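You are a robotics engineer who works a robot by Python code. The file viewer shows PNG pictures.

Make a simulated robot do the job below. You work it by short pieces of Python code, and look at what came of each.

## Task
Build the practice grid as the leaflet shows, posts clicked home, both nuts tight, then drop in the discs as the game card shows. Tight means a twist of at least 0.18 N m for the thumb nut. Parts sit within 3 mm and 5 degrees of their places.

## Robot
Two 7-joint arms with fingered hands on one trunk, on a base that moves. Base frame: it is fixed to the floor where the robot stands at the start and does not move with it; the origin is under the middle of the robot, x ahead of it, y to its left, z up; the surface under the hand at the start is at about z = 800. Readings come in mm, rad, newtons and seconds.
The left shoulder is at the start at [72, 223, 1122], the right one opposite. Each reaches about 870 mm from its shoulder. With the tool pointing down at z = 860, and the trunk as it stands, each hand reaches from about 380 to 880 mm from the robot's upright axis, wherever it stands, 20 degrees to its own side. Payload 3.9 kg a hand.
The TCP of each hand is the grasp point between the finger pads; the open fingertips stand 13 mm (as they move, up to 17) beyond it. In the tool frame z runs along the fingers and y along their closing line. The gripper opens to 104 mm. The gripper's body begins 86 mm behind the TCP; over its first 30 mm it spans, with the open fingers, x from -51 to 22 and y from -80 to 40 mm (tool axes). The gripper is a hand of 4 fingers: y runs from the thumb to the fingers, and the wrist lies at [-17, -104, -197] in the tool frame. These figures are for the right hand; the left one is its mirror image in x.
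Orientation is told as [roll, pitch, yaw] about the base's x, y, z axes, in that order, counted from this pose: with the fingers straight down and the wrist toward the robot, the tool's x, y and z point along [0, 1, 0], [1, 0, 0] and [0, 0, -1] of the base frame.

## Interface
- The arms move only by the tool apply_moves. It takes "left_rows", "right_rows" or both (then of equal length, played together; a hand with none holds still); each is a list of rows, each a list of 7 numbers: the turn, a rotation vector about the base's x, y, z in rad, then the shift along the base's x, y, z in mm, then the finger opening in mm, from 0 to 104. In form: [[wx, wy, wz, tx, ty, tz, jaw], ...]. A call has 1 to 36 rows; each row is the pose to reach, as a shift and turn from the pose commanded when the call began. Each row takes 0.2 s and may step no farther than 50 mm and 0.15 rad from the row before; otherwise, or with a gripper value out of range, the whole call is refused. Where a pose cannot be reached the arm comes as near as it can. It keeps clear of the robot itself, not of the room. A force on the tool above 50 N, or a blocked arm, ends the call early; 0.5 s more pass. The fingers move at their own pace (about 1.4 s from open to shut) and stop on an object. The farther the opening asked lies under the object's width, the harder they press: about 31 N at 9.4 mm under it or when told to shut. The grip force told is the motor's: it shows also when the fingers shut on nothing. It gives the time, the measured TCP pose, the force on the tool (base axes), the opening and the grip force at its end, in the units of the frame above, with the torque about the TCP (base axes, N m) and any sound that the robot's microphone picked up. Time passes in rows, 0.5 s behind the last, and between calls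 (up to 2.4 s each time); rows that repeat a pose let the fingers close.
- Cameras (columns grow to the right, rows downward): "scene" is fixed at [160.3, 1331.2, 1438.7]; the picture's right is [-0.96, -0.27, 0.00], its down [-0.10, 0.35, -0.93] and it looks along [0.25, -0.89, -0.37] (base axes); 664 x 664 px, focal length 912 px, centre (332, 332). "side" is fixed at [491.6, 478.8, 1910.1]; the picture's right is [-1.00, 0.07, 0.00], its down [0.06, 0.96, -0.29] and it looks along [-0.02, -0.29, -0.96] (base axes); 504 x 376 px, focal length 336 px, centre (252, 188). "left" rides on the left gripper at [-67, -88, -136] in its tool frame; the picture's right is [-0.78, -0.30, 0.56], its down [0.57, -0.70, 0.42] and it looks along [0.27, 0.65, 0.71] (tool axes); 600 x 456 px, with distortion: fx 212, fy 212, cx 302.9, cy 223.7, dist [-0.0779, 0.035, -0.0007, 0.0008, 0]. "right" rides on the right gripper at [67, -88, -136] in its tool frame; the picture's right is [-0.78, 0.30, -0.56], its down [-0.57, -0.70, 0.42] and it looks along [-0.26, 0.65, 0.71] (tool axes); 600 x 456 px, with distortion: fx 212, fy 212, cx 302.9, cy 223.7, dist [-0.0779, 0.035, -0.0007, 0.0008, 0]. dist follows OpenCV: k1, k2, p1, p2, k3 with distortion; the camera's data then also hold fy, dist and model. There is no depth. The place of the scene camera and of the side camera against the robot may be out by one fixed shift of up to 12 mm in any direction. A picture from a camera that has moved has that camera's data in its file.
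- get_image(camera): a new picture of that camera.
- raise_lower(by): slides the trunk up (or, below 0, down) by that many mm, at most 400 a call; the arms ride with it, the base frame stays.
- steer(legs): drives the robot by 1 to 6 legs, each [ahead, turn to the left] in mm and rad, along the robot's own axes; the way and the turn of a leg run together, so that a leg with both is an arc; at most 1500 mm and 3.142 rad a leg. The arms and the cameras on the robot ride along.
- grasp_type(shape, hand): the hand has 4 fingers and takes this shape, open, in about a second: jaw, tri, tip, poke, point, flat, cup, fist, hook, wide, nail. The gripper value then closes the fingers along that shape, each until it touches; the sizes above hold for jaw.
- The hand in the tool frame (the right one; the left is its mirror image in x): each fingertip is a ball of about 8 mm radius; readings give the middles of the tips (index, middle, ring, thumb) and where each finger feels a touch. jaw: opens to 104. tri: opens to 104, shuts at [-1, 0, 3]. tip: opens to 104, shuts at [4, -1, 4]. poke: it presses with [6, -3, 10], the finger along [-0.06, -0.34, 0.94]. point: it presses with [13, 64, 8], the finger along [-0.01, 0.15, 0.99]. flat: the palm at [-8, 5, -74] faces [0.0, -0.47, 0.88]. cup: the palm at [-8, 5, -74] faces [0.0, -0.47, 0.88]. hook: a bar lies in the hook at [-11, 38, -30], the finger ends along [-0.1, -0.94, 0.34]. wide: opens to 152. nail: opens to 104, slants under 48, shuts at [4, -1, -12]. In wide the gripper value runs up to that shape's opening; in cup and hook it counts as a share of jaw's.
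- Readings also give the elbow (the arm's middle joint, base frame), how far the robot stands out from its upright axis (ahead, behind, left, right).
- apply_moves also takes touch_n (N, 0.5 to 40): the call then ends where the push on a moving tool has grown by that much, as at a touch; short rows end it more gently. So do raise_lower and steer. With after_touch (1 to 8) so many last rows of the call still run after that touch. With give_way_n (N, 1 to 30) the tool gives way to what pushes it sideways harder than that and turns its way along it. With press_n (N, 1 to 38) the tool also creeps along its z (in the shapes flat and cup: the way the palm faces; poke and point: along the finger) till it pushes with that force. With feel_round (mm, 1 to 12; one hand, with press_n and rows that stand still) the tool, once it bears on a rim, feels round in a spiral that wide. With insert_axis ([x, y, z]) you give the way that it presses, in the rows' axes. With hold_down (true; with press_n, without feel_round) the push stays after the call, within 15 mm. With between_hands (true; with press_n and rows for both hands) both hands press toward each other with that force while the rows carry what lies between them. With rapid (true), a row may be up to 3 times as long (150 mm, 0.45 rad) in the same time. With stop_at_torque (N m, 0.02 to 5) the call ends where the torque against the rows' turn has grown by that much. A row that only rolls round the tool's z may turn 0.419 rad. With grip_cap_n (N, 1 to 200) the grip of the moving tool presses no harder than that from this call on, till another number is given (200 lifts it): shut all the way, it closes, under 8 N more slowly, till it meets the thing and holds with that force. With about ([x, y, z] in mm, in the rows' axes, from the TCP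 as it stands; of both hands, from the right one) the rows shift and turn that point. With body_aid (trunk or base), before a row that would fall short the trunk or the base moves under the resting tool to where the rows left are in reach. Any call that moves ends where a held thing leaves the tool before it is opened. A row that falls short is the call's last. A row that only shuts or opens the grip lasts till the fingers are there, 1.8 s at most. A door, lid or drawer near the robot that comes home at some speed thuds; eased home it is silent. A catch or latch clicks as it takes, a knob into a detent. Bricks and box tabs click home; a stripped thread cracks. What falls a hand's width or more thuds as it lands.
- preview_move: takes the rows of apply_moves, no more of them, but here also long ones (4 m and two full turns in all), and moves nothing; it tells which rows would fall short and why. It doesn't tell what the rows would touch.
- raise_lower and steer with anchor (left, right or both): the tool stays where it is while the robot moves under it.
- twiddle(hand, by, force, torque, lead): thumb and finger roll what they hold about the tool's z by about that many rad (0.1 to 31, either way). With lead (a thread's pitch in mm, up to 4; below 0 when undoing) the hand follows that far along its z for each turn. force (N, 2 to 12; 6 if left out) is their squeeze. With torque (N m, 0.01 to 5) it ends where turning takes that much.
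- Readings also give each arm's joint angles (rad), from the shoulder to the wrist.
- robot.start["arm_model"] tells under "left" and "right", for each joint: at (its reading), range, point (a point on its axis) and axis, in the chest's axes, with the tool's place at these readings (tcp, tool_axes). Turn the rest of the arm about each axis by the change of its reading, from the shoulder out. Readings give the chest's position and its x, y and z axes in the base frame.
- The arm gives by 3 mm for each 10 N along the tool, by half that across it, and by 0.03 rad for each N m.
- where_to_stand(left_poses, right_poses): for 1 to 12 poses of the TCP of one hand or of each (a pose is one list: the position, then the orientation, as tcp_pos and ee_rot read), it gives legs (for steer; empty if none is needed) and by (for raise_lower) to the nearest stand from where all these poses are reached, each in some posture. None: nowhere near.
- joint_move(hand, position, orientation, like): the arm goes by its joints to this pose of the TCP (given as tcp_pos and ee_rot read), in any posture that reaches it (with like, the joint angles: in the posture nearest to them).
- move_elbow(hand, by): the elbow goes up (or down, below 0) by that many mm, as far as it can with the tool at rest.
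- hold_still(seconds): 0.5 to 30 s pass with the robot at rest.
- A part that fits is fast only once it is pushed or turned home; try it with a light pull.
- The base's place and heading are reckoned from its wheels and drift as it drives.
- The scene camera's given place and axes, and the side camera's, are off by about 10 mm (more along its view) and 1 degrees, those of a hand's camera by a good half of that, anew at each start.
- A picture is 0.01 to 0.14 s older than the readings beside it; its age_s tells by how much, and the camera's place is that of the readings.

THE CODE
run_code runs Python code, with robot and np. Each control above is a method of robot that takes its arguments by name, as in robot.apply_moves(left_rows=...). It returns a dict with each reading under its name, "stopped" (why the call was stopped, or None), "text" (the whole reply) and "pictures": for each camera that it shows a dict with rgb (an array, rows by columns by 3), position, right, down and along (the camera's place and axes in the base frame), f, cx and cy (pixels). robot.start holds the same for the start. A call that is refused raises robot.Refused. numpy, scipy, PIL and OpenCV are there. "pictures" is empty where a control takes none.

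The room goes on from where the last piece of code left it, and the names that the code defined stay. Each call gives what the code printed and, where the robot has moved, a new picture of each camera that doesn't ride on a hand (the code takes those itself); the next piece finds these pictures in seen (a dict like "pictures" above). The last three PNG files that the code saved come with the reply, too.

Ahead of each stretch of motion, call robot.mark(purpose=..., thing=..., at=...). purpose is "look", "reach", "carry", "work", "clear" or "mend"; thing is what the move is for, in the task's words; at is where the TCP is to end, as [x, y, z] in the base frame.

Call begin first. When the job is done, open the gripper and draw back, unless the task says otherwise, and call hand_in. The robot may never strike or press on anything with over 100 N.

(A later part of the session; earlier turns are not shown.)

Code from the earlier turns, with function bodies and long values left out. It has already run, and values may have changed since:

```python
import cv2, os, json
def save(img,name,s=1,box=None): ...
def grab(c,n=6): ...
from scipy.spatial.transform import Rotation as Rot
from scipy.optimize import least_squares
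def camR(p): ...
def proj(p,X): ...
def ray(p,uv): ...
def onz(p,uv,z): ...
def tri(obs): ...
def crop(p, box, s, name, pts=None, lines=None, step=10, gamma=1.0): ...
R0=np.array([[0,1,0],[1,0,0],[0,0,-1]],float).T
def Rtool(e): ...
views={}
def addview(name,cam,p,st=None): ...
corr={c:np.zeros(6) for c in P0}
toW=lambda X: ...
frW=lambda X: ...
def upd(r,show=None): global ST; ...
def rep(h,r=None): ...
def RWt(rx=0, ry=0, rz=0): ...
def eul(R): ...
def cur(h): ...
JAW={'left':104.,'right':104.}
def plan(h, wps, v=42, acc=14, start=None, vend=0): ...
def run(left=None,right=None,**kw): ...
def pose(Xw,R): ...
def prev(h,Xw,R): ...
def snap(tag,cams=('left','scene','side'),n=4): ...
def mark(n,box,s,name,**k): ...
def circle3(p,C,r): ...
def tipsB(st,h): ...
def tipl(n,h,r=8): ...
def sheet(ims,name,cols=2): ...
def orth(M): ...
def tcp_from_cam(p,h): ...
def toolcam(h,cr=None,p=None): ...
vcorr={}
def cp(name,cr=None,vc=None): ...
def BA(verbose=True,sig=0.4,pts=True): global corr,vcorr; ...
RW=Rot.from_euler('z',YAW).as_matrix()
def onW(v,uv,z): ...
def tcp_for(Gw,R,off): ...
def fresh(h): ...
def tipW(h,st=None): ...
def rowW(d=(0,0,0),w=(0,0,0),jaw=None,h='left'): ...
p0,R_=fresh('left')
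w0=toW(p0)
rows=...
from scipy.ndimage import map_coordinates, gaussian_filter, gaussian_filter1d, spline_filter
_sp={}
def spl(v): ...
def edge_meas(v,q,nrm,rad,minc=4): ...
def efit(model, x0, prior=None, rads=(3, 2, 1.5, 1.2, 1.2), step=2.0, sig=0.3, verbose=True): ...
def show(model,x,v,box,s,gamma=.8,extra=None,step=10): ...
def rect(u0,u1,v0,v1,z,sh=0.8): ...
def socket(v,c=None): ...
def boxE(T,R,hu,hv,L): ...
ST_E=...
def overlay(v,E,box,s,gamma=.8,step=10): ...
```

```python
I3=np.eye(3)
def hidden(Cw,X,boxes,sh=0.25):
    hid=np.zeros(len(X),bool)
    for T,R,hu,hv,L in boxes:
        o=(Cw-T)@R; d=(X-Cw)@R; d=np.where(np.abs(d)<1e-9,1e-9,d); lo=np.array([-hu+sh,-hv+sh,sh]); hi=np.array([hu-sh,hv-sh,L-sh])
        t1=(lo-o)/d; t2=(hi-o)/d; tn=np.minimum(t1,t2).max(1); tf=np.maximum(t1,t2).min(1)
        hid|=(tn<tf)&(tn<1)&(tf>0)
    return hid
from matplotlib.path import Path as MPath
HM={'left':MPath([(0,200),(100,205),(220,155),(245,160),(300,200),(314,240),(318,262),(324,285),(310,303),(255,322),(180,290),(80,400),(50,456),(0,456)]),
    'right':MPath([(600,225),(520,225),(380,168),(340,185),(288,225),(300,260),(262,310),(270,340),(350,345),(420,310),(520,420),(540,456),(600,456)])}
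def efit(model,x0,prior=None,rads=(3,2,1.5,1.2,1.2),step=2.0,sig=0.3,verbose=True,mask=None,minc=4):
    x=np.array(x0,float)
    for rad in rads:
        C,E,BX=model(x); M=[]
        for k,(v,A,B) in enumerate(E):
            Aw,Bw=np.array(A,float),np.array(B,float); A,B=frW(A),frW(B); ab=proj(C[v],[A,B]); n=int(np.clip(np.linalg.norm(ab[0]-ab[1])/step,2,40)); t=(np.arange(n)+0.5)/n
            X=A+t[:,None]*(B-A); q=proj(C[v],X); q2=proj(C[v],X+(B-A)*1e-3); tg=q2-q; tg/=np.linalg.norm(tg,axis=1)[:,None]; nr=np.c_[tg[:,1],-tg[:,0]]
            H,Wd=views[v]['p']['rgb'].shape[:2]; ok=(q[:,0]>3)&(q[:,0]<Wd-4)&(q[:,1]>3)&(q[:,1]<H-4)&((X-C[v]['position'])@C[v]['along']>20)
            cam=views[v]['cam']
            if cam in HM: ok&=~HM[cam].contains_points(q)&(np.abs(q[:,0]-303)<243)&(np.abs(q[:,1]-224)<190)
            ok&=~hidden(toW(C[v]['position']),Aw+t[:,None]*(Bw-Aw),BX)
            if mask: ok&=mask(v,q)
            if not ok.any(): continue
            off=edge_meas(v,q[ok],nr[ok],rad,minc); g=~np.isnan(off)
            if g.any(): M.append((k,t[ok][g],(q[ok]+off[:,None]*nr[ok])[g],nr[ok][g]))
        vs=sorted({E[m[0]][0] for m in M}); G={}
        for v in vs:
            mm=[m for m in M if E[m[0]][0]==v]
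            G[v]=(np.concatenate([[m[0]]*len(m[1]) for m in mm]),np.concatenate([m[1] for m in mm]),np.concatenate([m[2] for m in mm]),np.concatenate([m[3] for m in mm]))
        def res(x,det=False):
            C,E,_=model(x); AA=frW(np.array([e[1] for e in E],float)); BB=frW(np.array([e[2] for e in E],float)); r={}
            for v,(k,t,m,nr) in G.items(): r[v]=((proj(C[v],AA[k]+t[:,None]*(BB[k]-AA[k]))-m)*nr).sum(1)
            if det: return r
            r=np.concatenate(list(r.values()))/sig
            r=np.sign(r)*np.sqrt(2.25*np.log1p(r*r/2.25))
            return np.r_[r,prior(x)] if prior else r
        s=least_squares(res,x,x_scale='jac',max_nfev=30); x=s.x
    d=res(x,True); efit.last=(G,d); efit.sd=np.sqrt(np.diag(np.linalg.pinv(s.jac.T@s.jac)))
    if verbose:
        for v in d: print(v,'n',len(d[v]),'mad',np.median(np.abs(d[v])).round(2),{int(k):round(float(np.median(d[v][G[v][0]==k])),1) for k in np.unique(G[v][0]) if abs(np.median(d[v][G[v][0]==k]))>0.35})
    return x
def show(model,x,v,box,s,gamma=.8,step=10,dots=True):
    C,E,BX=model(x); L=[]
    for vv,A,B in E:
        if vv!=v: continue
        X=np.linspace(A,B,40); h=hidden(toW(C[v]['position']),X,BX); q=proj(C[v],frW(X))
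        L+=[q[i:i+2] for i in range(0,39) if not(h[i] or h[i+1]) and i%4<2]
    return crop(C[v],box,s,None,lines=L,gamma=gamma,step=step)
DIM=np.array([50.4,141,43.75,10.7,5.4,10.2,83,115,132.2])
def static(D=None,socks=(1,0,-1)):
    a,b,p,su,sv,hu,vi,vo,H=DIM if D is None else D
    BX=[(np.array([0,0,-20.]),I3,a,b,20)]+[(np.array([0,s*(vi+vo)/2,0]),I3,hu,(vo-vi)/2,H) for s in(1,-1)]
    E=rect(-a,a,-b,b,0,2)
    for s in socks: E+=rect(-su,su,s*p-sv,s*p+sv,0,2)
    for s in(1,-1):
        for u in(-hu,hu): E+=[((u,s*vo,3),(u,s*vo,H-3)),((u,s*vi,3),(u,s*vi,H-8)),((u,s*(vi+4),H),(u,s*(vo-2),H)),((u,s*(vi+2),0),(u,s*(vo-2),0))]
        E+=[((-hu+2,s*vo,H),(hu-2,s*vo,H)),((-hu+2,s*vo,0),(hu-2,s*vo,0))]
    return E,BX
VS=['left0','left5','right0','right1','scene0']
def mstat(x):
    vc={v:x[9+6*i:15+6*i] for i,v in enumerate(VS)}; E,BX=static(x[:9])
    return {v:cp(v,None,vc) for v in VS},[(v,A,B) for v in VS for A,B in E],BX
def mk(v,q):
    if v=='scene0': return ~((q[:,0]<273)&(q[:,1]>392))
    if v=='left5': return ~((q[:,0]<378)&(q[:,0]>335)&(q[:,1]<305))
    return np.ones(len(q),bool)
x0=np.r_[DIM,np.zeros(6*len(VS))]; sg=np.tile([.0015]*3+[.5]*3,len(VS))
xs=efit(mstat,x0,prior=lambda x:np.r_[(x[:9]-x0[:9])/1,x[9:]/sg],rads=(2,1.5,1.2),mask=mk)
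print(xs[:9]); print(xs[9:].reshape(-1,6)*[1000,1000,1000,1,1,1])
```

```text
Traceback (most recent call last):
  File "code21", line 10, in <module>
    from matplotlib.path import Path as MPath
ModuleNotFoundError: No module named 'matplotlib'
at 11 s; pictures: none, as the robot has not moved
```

```python
class MPath:
    def __init__(s,pts):
        s.m=np.zeros((700,700),np.uint8); cv2.fillPoly(s.m,[np.array(pts,np.int32)],1)
    def contains_points(s,q):
        q=np.clip(np.nan_to_num(q),0,699).round().astype(int); return s.m[q[:,1],q[:,0]]>0
HM={'left':MPath([(0,200),(100,205),(220,155),(245,160),(300,200),(314,240),(318,262),(324,285),(310,303),(255,322),(180,290),(80,400),(50,456),(0,456)]),
    'right':MPath([(600,225),(520,225),(380,168),(340,185),(288,225),(300,260),(262,310),(270,340),(350,345),(420,310),(520,420),(540,456),(600,456)])}
def efit(model,x0,prior=None,rads=(3,2,1.5,1.2,1.2),step=2.0,sig=0.3,verbose=True,mask=None,minc=4):
    x=np.array(x0,float)
    for rad in rads:
        C,E,BX=model(x); M=[]
        for k,(v,A,B) in enumerate(E):
            Aw,Bw=np.array(A,float),np.array(B,float); A,B=frW(A),frW(B); ab=proj(C[v],[A,B]); n=int(np.clip(np.linalg.norm(ab[0]-ab[1])/step,2,40)); t=(np.arange(n)+0.5)/n
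            X=A+t[:,None]*(B-A); q=proj(C[v],X); q2=proj(C[v],X+(B-A)*1e-3); tg=q2-q; tg/=np.linalg.norm(tg,axis=1)[:,None]; nr=np.c_[tg[:,1],-tg[:,0]]
            H,Wd=views[v]['p']['rgb'].shape[:2]; ok=(q[:,0]>3)&(q[:,0]<Wd-4)&(q[:,1]>3)&(q[:,1]<H-4)&((X-C[v]['position'])@C[v]['along']>20)
            cam=views[v]['cam']
            if cam in HM: ok&=~HM[cam].contains_points(q)&(np.abs(q[:,0]-303)<243)&(np.abs(q[:,1]-224)<190)
            ok&=~hidden(toW(C[v]['position']),Aw+t[:,None]*(Bw-Aw),BX)
            if mask: ok&=mask(v,q)
            if not ok.any(): continue
            off=edge_meas(v,q[ok],nr[ok],rad,minc); g=~np.isnan(off)
            if g.any(): M.append((k,t[ok][g],(q[ok]+off[:,None]*nr[ok])[g],nr[ok][g]))
        vs=sorted({E[m[0]][0] for m in M}); G={}
        for v in vs:
            mm=[m for m in M if E[m[0]][0]==v]
            G[v]=(np.concatenate([[m[0]]*len(m[1]) for m in mm]),np.concatenate([m[1] for m in mm]),np.concatenate([m[2] for m in mm]),np.concatenate([m[3] for m in mm]))
        def res(x,det=False):
            C,E,_=model(x); AA=frW(np.array([e[1] for e in E],float)); BB=frW(np.array([e[2] for e in E],float)); r={}
            for v,(k,t,m,nr) in G.items(): r[v]=((proj(C[v],AA[k]+t[:,None]*(BB[k]-AA[k]))-m)*nr).sum(1)
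            if det: return r
            r=np.concatenate(list(r.values()))/sig
            r=np.sign(r)*np.sqrt(2.25*np.log1p(r*r/2.25))
            return np.r_[r,prior(x)] if prior else r
        s=least_squares(res,x,x_scale='jac',max_nfev=30); x=s.x
    d=res(x,True); efit.last=(G,d); efit.sd=np.sqrt(np.diag(np.linalg.pinv(s.jac.T@s.jac)))
    if verbose:
        for v in d: print(v,'n',len(d[v]),'mad',np.median(np.abs(d[v])).round(2),{int(k):round(float(np.median(d[v][G[v][0]==k])),1) for k in np.unique(G[v][0]) if abs(np.median(d[v][G[v][0]==k]))>0.35})
    return x
def show(model,x,v,box,s,gamma=.8,step=10,dots=True):
    C,E,BX=model(x); L=[]
    for vv,A,B in E:
        if vv!=v: continue
        X=np.linspace(A,B,40); h=hidden(toW(C[v]['position']),X,BX); q=proj(C[v],frW(X))
        L+=[q[i:i+2] for i in range(0,39) if not(h[i] or h[i+1]) and i%4<2]
    return crop(C[v],box,s,None,lines=L,gamma=gamma,step=step)
DIM=np.array([50.4,141,43.75,10.7,5.4,10.2,83,115,132.2])
def static(D=None,socks=(1,0,-1)):
    a,b,p,su,sv,hu,vi,vo,H=DIM if D is None else D
    BX=[(np.array([0,0,-20.]),I3,a,b,20)]+[(np.array([0,s*(vi+vo)/2,0]),I3,hu,(vo-vi)/2,H) for s in(1,-1)]
    E=rect(-a,a,-b,b,0,2)
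    for s in socks: E+=rect(-su,su,s*p-sv,s*p+sv,0,2)
    for s in(1,-1):
        for u in(-hu,hu): E+=[((u,s*vo,3),(u,s*vo,H-3)),((u,s*vi,3),(u,s*vi,H-8)),((u,s*(vi+4),H),(u,s*(vo-2),H)),((u,s*(vi+2),0),(u,s*(vo-2),0))]
        E+=[((-hu+2,s*vo,H),(hu-2,s*vo,H)),((-hu+2,s*vo,0),(hu-2,s*vo,0))]
    return E,BX
VS=['left0','left5','right0','right1','scene0']
def mstat(x):
    vc={v:x[9+6*i:15+6*i] for i,v in enumerate(VS)}; E,BX=static(x[:9])
    return {v:cp(v,None,vc) for v in VS},[(v,A,B) for v in VS for A,B in E],BX
def mk(v,q):
    if v=='scene0': return ~((q[:,0]<273)&(q[:,1]>392))
    if v=='left5': return ~((q[:,0]<378)&(q[:,0]>335)&(q[:,1]<305))
    return np.ones(len(q),bool)
x0=np.r_[DIM,np.zeros(6*len(VS))]; sg=np.tile([.0015]*3+[.5]*3,len(VS))
xs=efit(mstat,x0,prior=lambda x:np.r_[(x[:9]-x0[:9])/1,x[9:]/sg],rads=(2,1.5,1.2),mask=mk)
print(xs[:9]); print(xs[9:].reshape(-1,6)*[1000,1000,1000,1,1,1])
```

```text
left0 n 188 mad 0.08 {}
left5 n 317 mad 0.08 {}
right0 n 185 mad 0.09 {105: 1.0}
right1 n 94 mad 0.14 {}
scene0 n 371 mad 0.12 {149: -0.5, 163: 0.4}
[ 50.23 140.71  43.76  10.63   5.23  10.27  82.77 115.52 132.08]
[[ 0.41  0.06  0.66 -0.14  0.07  0.11]
 [ 0.58  0.24  1.61  1.08 -0.44  0.51]
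 [ 0.26  0.93  0.4  -0.16  0.62 -0.15]
 [ 0.51 -0.04 -2.09  1.03 -1.1  -0.98]
 [-0.2  -0.1  -0.95 -0.02  0.19  0.07]]
at 11 s; pictures: none, as the robot has not moved
```

```python
DIM=xs[:9].copy()
for i,v in enumerate(VS): vcorr[v]=xs[9+6*i:15+6*i].copy()
corr['scene']=corr['scene']+vcorr.pop('scene0')
def rv(d): return Rot.from_rotvec(np.radians(d)).as_matrix()
def postE(T,R,hu,hv,L,cam):
    c=lambda a,b,z:T+R@np.array([a*hu,b*hv,z])
    if cam=='left':
        E=[(c(-1,1,3),c(-1,1,L-25)),(c(1,-1,3),c(1,-1,L-12)),(c(-1,-1,3),c(-1,-1,L-25)),(c(-.8,-1,0),c(.8,-1,0)),(c(-1,-.7,0),c(-1,.7,0)),(c(1,-.7,L),c(1,.7,L))]
    else:
        E=[(c(1,1,3),c(1,1,L-25)),(c(-1,-1,3),c(-1,-1,L-25)),(c(-.8,1,0),c(.8,1,0)),(c(-1,-.7,0),c(-1,.7,0))]
    return E
def mpost(tag,extraB=[],free=True):
    def m(x):
        T=x[:3];R=rv(x[3:6]);hu,hv,L=x[6:9]; _,BX=static()
        vs=['left'+tag,'scene'+tag]
        return {v:cp(v) for v in vs},[(v,A,B) for v in vs for A,B in postE(T,R,hu,hv,L,views[v]['cam'])],BX+extraB
    return m
m=mpost('5'); x0=np.array([0,42.5,12.5,0,0,0,10.1,4.9,143.5])
xp=efit(m,x0,prior=lambda x:(x-x0)/[5,5,5,5,5,8,.3,.3,3],rads=(3,2.5,2,1.5,1.2,1.2))
print(xp,efit.sd)
sheet([show(m,xp,'left5',(280,230,390,320),8),show(m,xp,'scene5',(275,300,335,420),8)],'a.png')
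```

```text
left5 n 90 mad 0.09 {4: -0.4}
scene5 n 50 mad 0.13 {}
[ -0.23  38.86  12.85  -1.99   0.67  -0.5   10.27   4.71 143.5 ] [0.11 0.11 0.21 0.09 0.08 0.64 0.11 0.1  3.  ]
at 11 s; pictures: a.png
```

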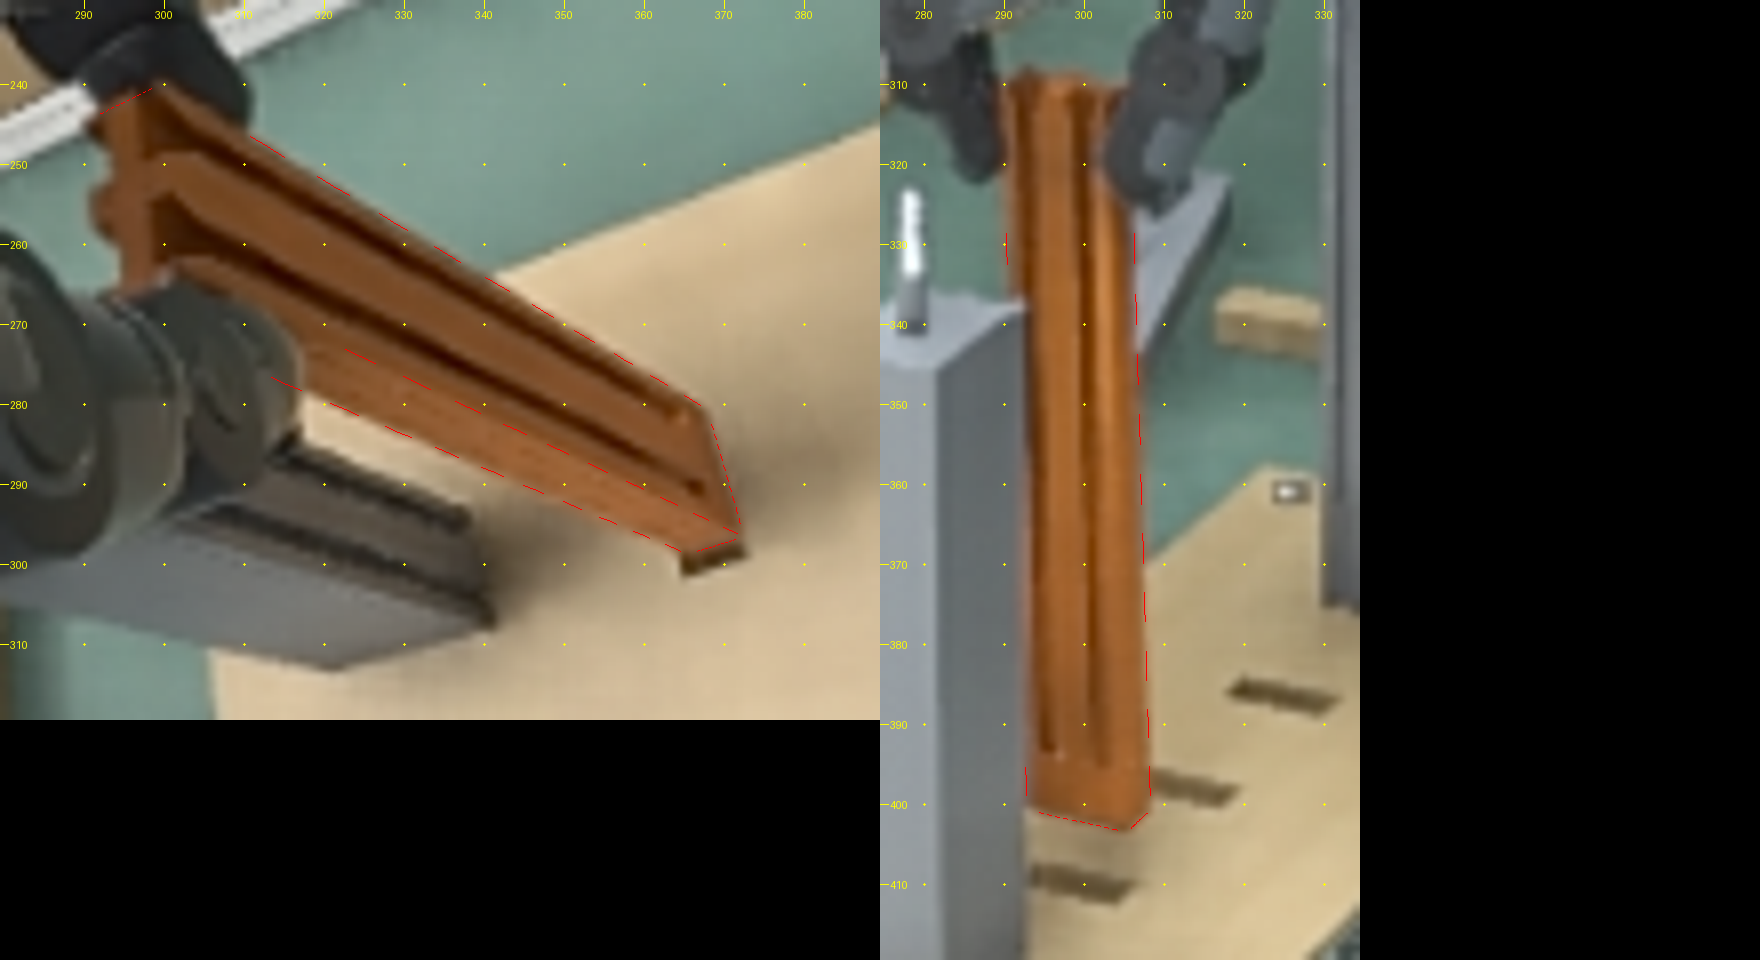

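```python
def rows_to(h,T,R,Tt,Rt=I3,n=3,tcpw=None,jaw=None,prof=None):
    # rigid move that brings the held part from (T,R) to (Tt,Rt), all in the work frame
    tw=toW(cur(h)[0]) if tcpw is None else tcpw
    w=Rot.from_matrix(Rt@R.T).as_rotvec(); rows=[]
    for k in range(1,n+1):
        a=0.5-0.5*np.cos(np.pi*k/n); dR=Rot.from_rotvec(w*a).as_matrix()
        b=a if prof is None else prof[k-1]
        Tk=T+np.array([a,a,b])*(np.array(Tt)-T); t=Tk+dR@(tw-T)
        rows.append([*map(float,RW@(w*a)),*map(float,RW@(t-tw)),float(JAW[h] if jaw is None else jaw)])
    return rows
def locate(v,socks=(1,0,-1),extraB=[],extraE=[],mask=None,verbose=True):
    def m(x):
        E,BX=static(socks=socks); return {v:cp(v,None,{v:x})},[(v,A,B) for A,B in E+extraE],BX+extraB
    x=efit(m,np.zeros(6),prior=lambda x:x/([.002]*3+[.8]*3),rads=(2.5,1.5,1.2),mask=mask,verbose=verbose); vcorr[v]=x
    if verbose: print('view corr',x*[1000,1000,1000,1,1,1])
    return m,x
PD=[10.25,4.75,143.5]
def meas_post(tag,x0,placed=[],socks=(1,0,-1)):
    x0=np.r_[x0[:6],PD]
    pb=[(np.array([0,s*DIM[2],0]),I3,PD[0],PD[1],132) for s in placed]
    locate('left'+tag,socks=socks,extraB=pb+[(x0[:3],rv(x0[3:6]),14,9,150)])
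    m=mpost(tag,pb); x=efit(m,x0,prior=lambda x:(x-x0)/[5,5,5,5,5,8,.05,.05,1],rads=(3,2.5,2,1.5,1.2,1.2)); print('post',x,'sd',efit.sd[:6])
    sheet([show(m,x,'left'+tag,(280,230,400,320),7),show(m,x,'scene'+tag,(275,285,345,420),6)],'a.png')
    return x
rows=rows_to('left',xp[:3],rv(xp[3:6]),(0,DIM[2],3),n=3); print(np.array(rows).round(3))
r=run(left=rows)
snap('6',('left','scene'))
xp=meas_post('6',[0,DIM[2],3,0,0,0],socks=(0,-1))
```

```text
[[ 0.01 -0.    0.   -0.34  0.11 -2.39  6.  ]
 [ 0.02 -0.01  0.01 -1.01  0.32 -7.21  6.  ]
 [ 0.03 -0.02  0.01 -1.34  0.42 -9.63  6.  ]]
t 11.8 stopped: None | left W [ -0.9  48.1 136.9] rot [ 1.72 -1.26 12.85] F [-0.3  0.6 -0.8] T [ 0.02 -0.05  0.01] open 18.3 grip 15.0
   tips [[-8.2, 16.2, 3.2], [11.2, -1.9, -56.5], [29.8, -3.9, -65.2], [-1.2, -15.6, 2.3]] {'left_touch': [[-7.2, 11.1, 3.2], None, None, [-1.9, -9.0, 2.5]], "left joints allow a turn about the tool's z of": [4.189, -1.745]}
left6 n 306 mad 0.11 {}
view corr [ 1.77  0.86  2.58  0.72  0.33 -0.47]
left6 n 91 mad 0.08 {}
scene6 n 45 mad 0.1 {}
post [  0.74  42.74   3.36  -0.54  -0.05  -0.26  10.26   4.79 143.5 ] sd [0.1  0.12 0.24 0.09 0.08 0.39]
at 12 s; pictures: scene, side, a.png
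```

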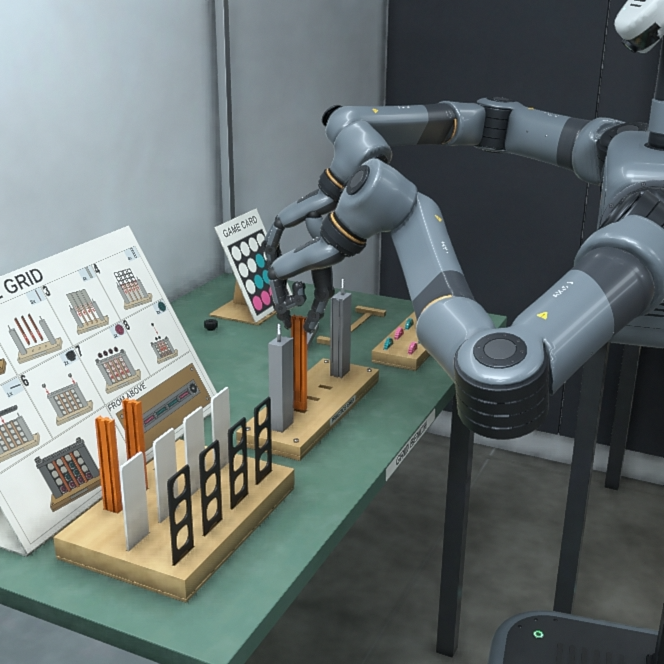

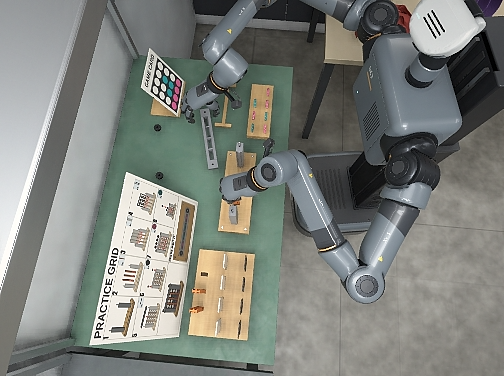

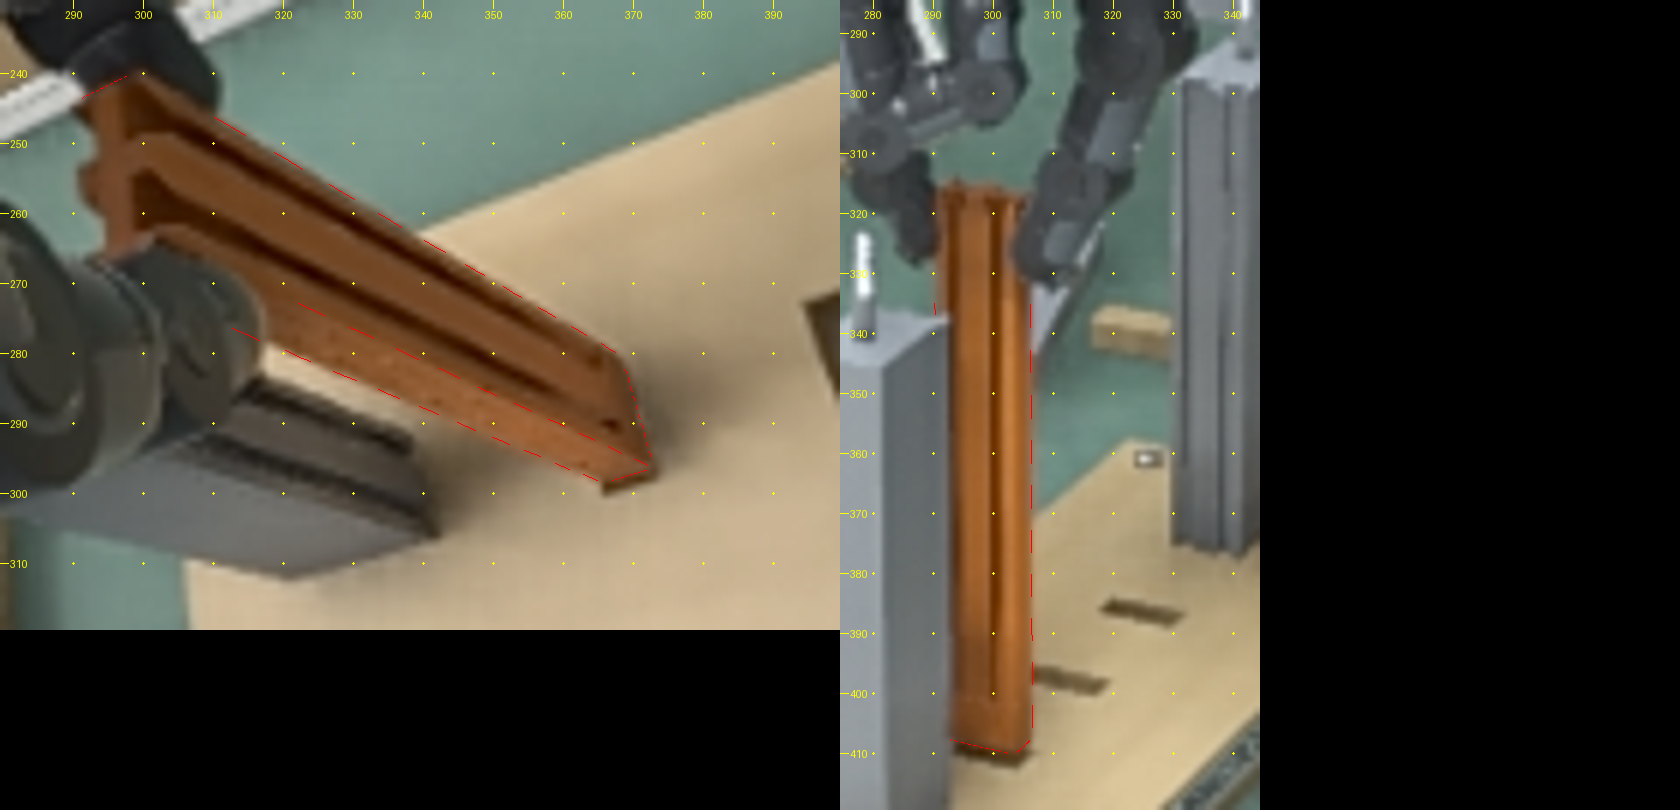

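```python
def ins_rows(h,x,tv,zs,tu=0.,fixrot=True,jaw=None):
    T=np.array(x[:3]);R=rv(x[3:6]) if fixrot else I3
    return [rows_to(h,T,R,(tu,tv,z),n=1,jaw=jaw)[0] for z in zs]
robot.mark(purpose='work',thing='first orange post',at=frW((0,48.6,122)).tolist())
r=run(left=ins_rows('left',xp,DIM[2]+0.1,[2.4,1.2,-0.5,-3,-6,-9,-12]),touch_n=4)
print(r['text'][:300])
snap('7',('left','scene'))
xp=meas_post('7',[0,DIM[2],3.36+toW(cur('left')[0])[2]-137.3,0,0,0],socks=(0,-1))
```

```text
t 13.5 stopped: None | left W [ -1.6  48.2 124.2] rot [ 2.18 -1.26 13.36] F [0.2 0.2 1.1] T [-0.   -0.03  0.  ] open 18.3 grip 14.9
   tips [[-8.2, 16.2, 3.2], [11.2, -1.9, -56.5], [29.8, -3.9, -65.2], [0.2, -13.5, 2.0]] {'left_touch': [[-8.0, 11.8, 2.8], None, None, [-0.9, -9.2, 1.7]], "left joints allow a turn about the tool's z of": [4.189, -1.571]}
t: 13.5
left_tcp_pos: [519.8, 191.6, 945.5]
left_ee_rot: [0.038, -0.022, 0.069]
left_force: [0.2, 0.2, 1.1]
left_torque: [-0.01, -0.03, 0.0]
left_opening: 18.3
left_gripper_force: 14.9
left_shape: tip
left_fingertips: [[-8.2, 16.2, 3.2], [11.2, -1.9, -56.5], [29.8, -3.9, -65.2], [0.2, -13.5, 2.0]]
l
left7 n 280 mad 0.17 {6: 0.4, 10: 0.5, 23: -1.2, 27: -0.5}
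view corr [-1.04 11.94  3.48  1.56 -0.1  -0.45]
left7 n 76 mad 0.08 {}
scene7 n 34 mad 0.14 {}
post [ -0.2   43.79  -9.74  -0.08  -0.12  -1.84  10.3    4.81 143.5 ] sd [0.15 0.18 5.   0.15 0.12 0.44]
at 14 s; pictures: scene, side, a.png
```

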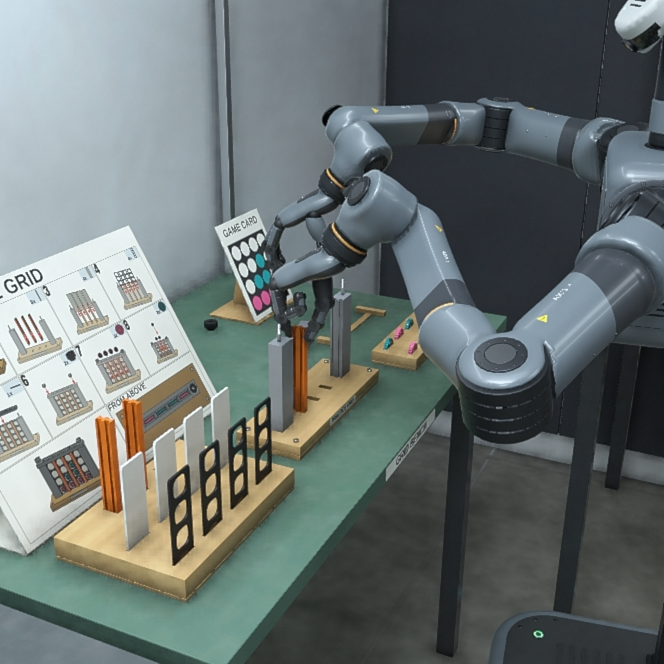

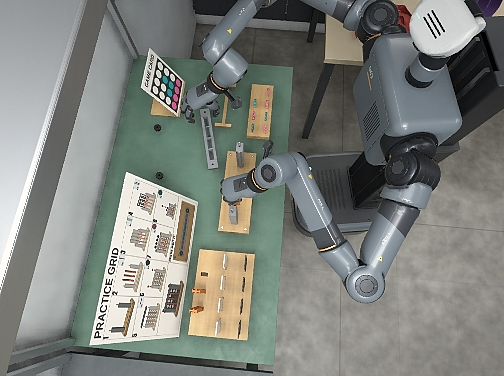

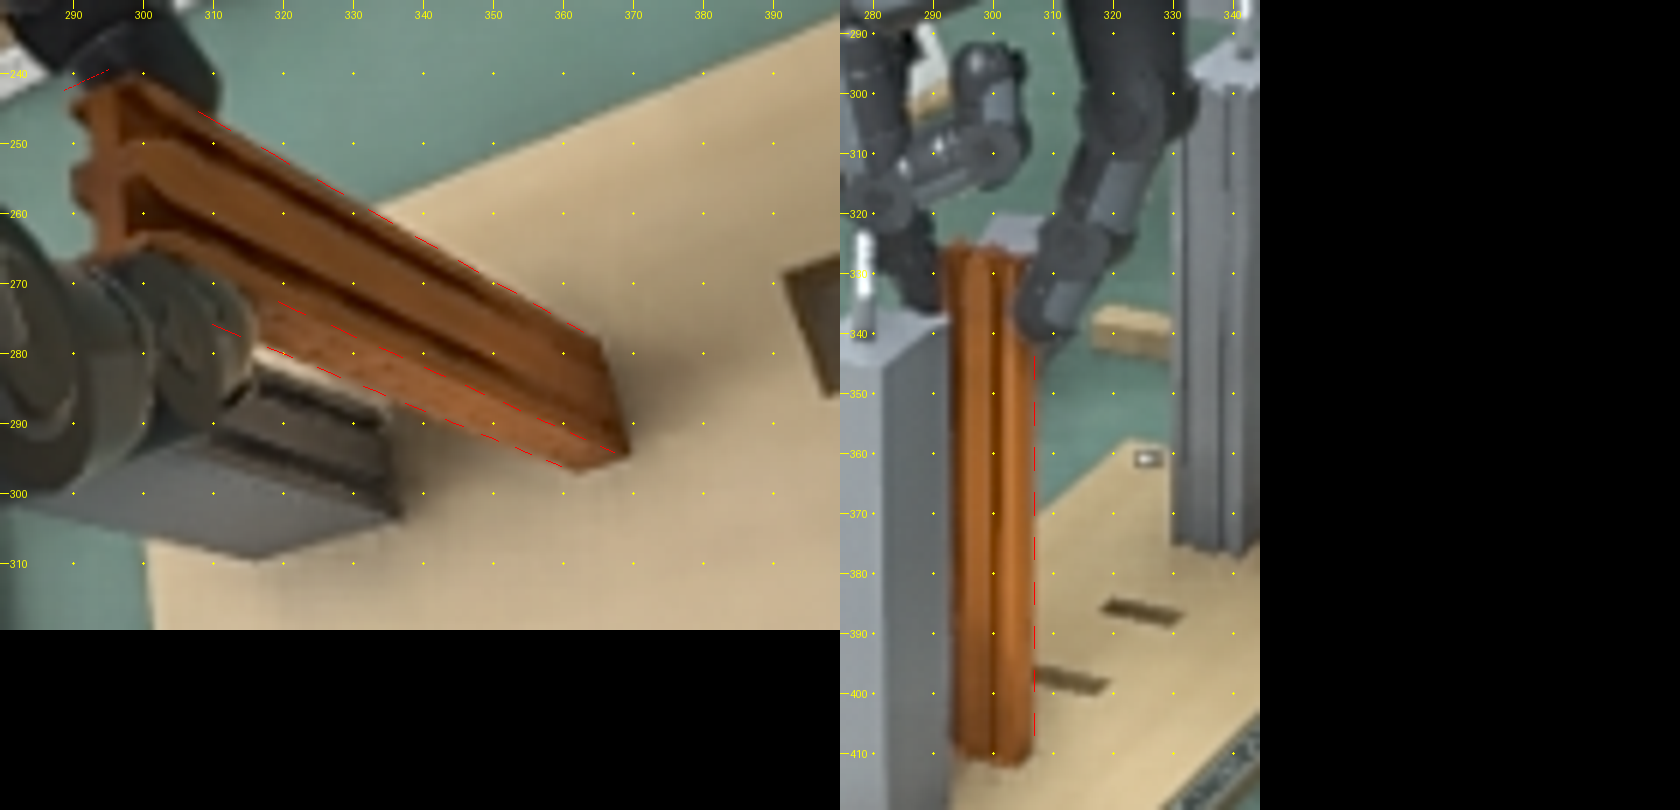

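```python
for i in range(3):
    r=robot.get_image(camera='left'); p=r['pictures']['left']; a,Ra=tcp_from_cam(p,'left'); print(r['text'][:200],r['taken'],toW(a),np.degrees(Rot.from_matrix(RW.T@Ra@R0.T).as_euler('xyz')),p['age_s'])
for t in '567':
    a,Ra=tcp_from_cam(views['left'+t]['p'],'left'); print(t,toW(a),np.degrees(Rot.from_matrix(RW.T@Ra@R0.T).as_euler('xyz')),views['left'+t]['p']['std'])
snap('8',('left','scene'))
xp=meas_post('8',[0,DIM[2],-11,0,0,0],socks=(0,-1))
overlay('left8',static()[0],(280,130,600,360),4).save('b.png')
```

```text
taken  [ -3.28  46.76 122.36] [ 2.2  -1.07 13.22] 0.038
taken  [ -3.28  46.76 122.36] [ 2.2  -1.07 13.22] 0.038
taken  [ -3.28  46.76 122.36] [ 2.2  -1.07 13.22] 0.038
5 [ -1.17  48.83 148.75] [-0.05  0.06 12.44] 5.268013000488281
6 [ -1.03  48.31 138.71] [ 1.68 -1.2  12.79] 4.651749610900879
7 [ -3.28  46.76 122.36] [ 2.2  -1.07 13.22] 3.5966575145721436
left8 n 279 mad 0.18 {6: 0.4, 10: 0.5, 23: -1.0, 27: -0.5}
view corr [-0.81 12.61  3.21  1.73 -0.21 -0.54]
left8 n 76 mad 0.08 {}
scene8 n 34 mad 0.14 {}
post [ -0.21  43.77 -11.    -0.07  -0.09  -1.79  10.3    4.81 143.5 ] sd [0.15 0.18 5.   0.15 0.11 0.44]
at 14 s; pictures: a.png, b.png
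```

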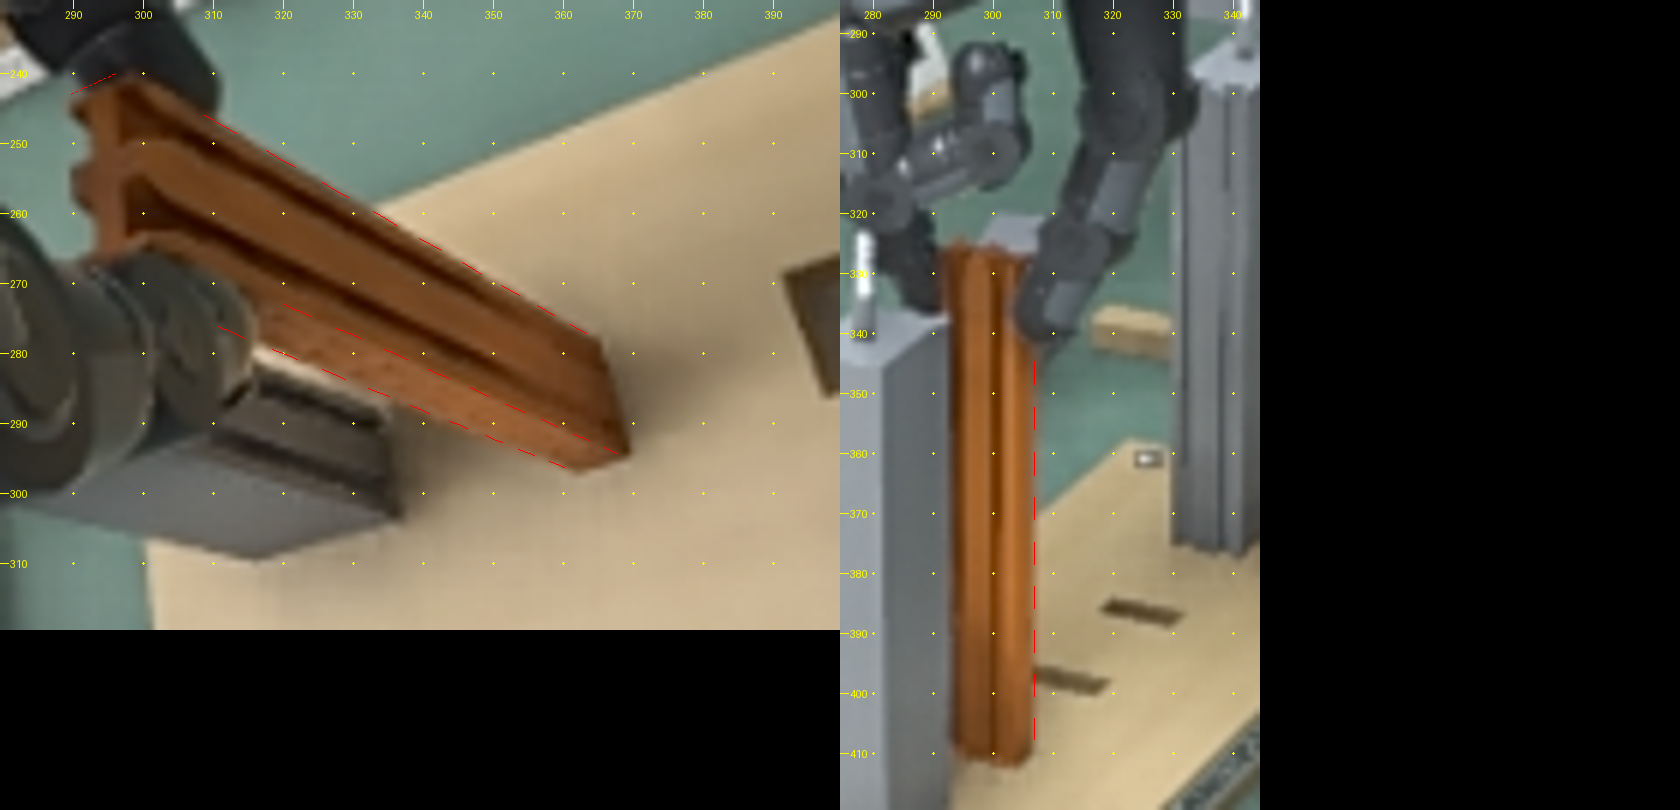

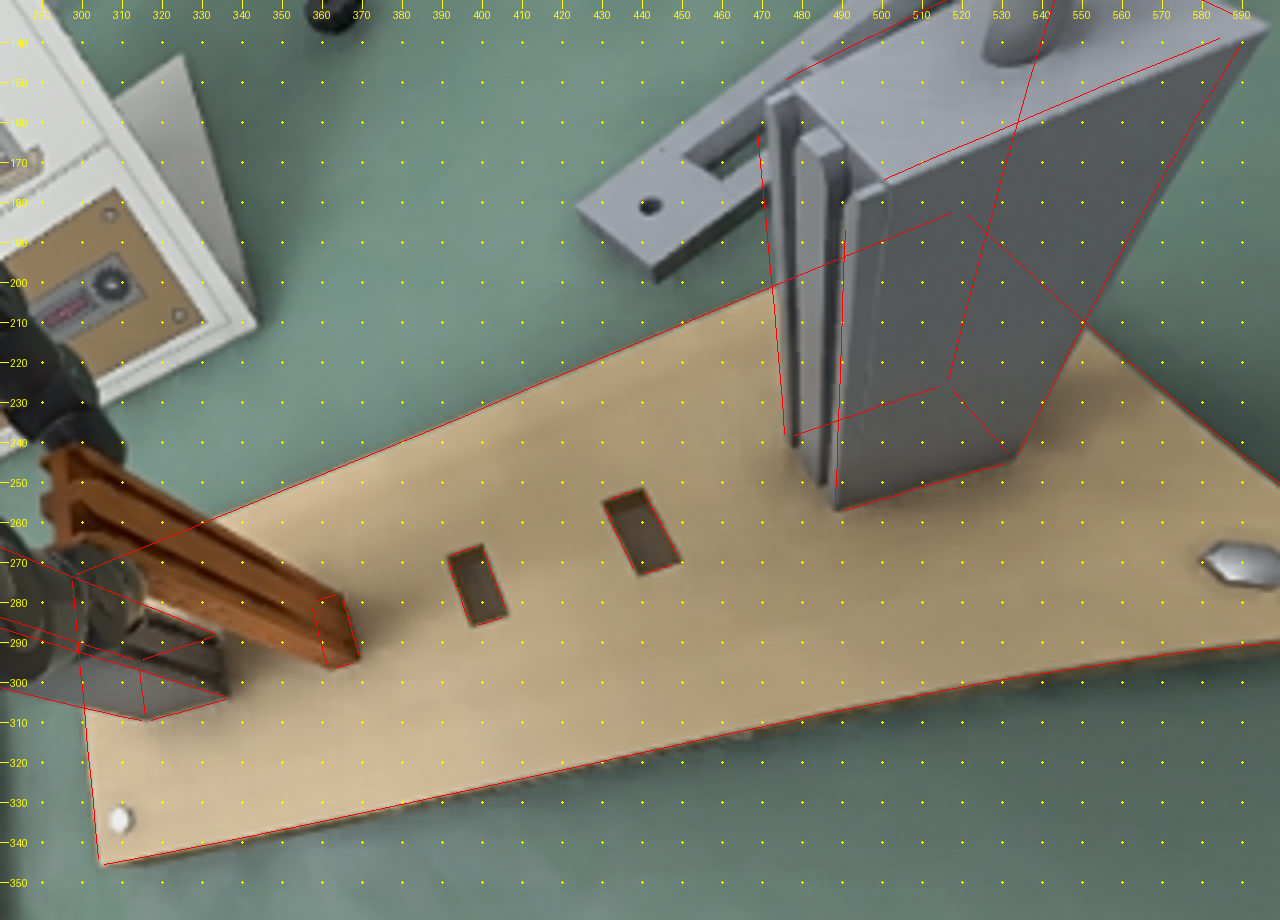

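```python
def locate(v,socks=(1,0,-1),extraB=[],extraE=[],mask=None,verbose=True,base=True):
    def m(x):
        E,BX=static(socks=socks); return {v:cp(v,None,{v:x})},[(v,A,B) for A,B in (E if base else [])+extraE],BX+extraB
    best=None
    for t0 in [(0,0,0),(1.5,0,0),(-1.5,0,0),(0,1.5,0),(0,-1.5,0)]:
        x=efit(m,np.r_[0,0,0,t0],prior=lambda x:x/([.0005]*3+[1.5]*3),rads=(4,3),sig=1.0,mask=mask,verbose=False)
        x=efit(m,x,prior=lambda x:x/([.0015]*3+[1.5]*3),rads=(2,1.5,1.2),mask=mask,verbose=False)
        d=efit.last[1][v]; sc=np.exp(-0.5*(d/0.25)**2).sum()
        if best is None or sc>best[0]+1: best=(sc,x,len(d),np.median(np.abs(d)))
        if best[3]<0.1 and t0==(0,0,0): break
    x=best[1]; vcorr[v]=x
    if verbose: print(v,'score %.0f of %d, mad %.2f'%(best[0],best[2],best[3]),'corr',x*[1000,1000,1000,1,1,1],'tcp',toW(vtcp(v)[0]))
    return m,x
def vtcp(v):
    h=views[v]['cam']; p=cp(v); t=toolcam(h); R=camR(p).T@camR(t); return p['position']-R@t['position'],R
for t in '56': locate('left'+t,socks=(0,-1),extraB=[(np.array([0,42,0.]),I3,14,9,150)])
xp=meas_post('8',[0,DIM[2],-11,0,0,0],socks=(0,-1))
p=cp('scene8')
E=boxE(np.array([0,DIM[2],0]),I3,PD[0],PD[1],132.08)
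sheet([overlay('scene8',E,(280,310,320,350),16,step=5),overlay('left8',E,(280,230,320,270),16,step=5)],'b.png')
```

```text
left5 score 273 of 315, mad 0.08 corr [ 0.84  0.52  1.44  1.19 -0.51  0.53] tcp [ -0.73  47.94 147.91]
left6 score 245 of 306, mad 0.10 corr [ 1.76  0.87  2.51  0.72  0.32 -0.47] tcp [ -1.92  47.83 138.43]
left8 score 247 of 302, mad 0.11 corr [ 1.13  2.75  4.18 -1.02 -0.61  0.26] tcp [ -2.69  47.77 123.18]
left8 n 75 mad 0.07 {}
scene8 n 34 mad 0.14 {}
post [ -0.27  43.84 -11.    -0.18  -0.13  -1.67  10.29   4.8  143.5 ] sd [0.15 0.18 5.   0.15 0.11 0.44]
at 14 s; pictures: a.png, b.png
```

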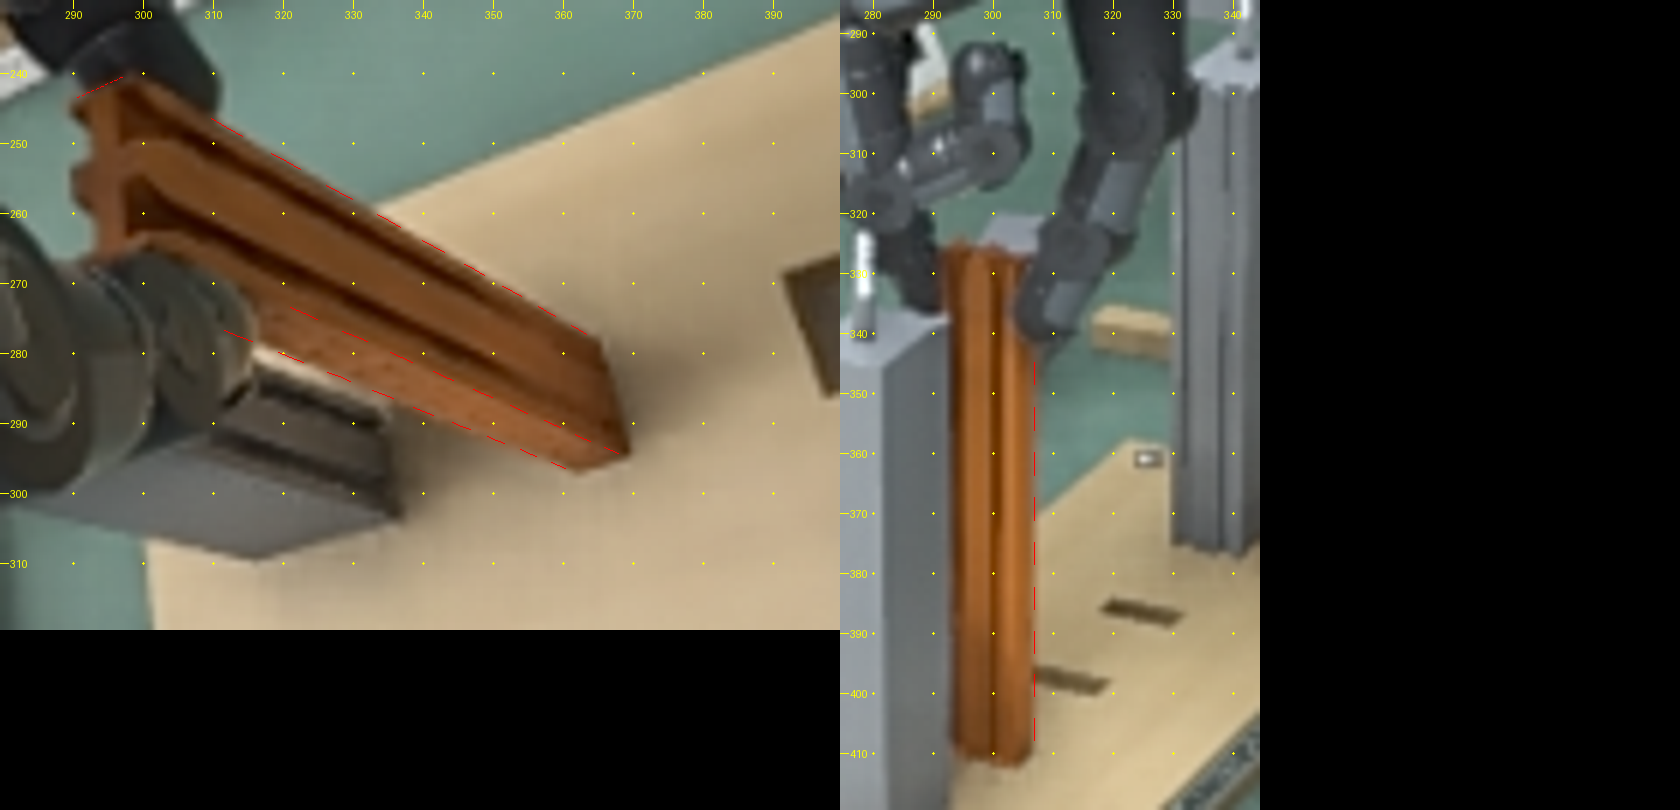

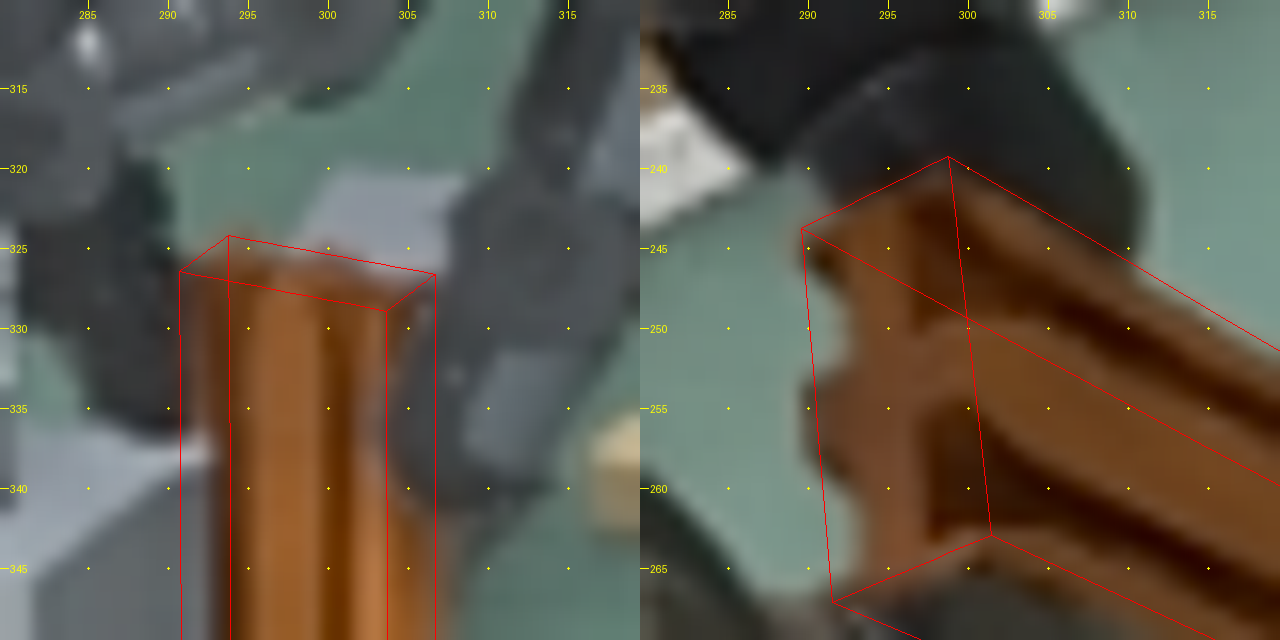

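```python
r=run(left=[rowW((0,0,-d)) for d in (1.2,2.4,3.6,4.8,6,7.2,8.4)],touch_n=15)
print(r['text'].split('right_tcp')[0][:120], r['text'][-500:])
snap('9',('left','scene'))
locate('left9',socks=(0,-1),extraB=[(np.array([0,43.7,0.]),I3,14,9,150)])
sheet([overlay('scene9',E,(280,310,320,350),16,step=5),overlay('left9',E,(270,225,320,275),13,step=5)],'b.png')
```

```text
t 15.1 stopped: None | left W [ -2.4  48.5 121. ] rot [ 2.12 -1.6  13.36] F [-0.2  0.6 11.5] T [-0.   -0.03 -0.02] open 19.2 grip 14.9
   tips [[-8.2, 16.2, 3.2], [11.2, -1.9, -56.5], [29.8, -3.9, -65.2], [0.2, -13.5, 2.0]] {'left_touch': [[-6.9, 11.2, 3.4], None, None, [-0.8, -8.5, 2.1]], "left joints allow a turn about the tool's z of": [4.189, -1.571], 'heard': 'snap'}
t: 15.1
left_tcp_pos: [519.0, 192.0, 942.3]
left_ee_rot: [0.037, -0.028, 0.069]
left_force: [-0.1, 0.6, 11.5]
left_torqu , 4.6], [-11.0, 36.2, 3.7], [-33.7, 35.8, -0.8], [0.1, -36.6, 2.5]]
right_joint angles: [1.363, 1.019, -1.141, 1.691, -2.023, 1.216, -2.217]
right_elbow: [322.7, -391.1, 1153.3]
left joints allow a turn about the tool's z of: [4.189, -1.571]
trunk travel left (down, up): [-575.0, 365.0]
robot x, y, heading: [-0.2, 1.0, -0.001]
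stands out: [675.0, 235.0, 534.0, 459.0]
chest position: [-0.6, 0.1, 1122.8]
chest axes: [[1.0, -0.0001, 0.001], [0.0001, 1.0, 0.0005], [-0.001, -0.0005, 1.0]]
heard: snap
left9 score 254 of 303, mad 0.09 corr [ 1.57  0.6   1.92  1.26 -0.19  0.9 ] tcp [ -2.52  47.51 120.41]
at 15 s; pictures: scene, side, b.png
```

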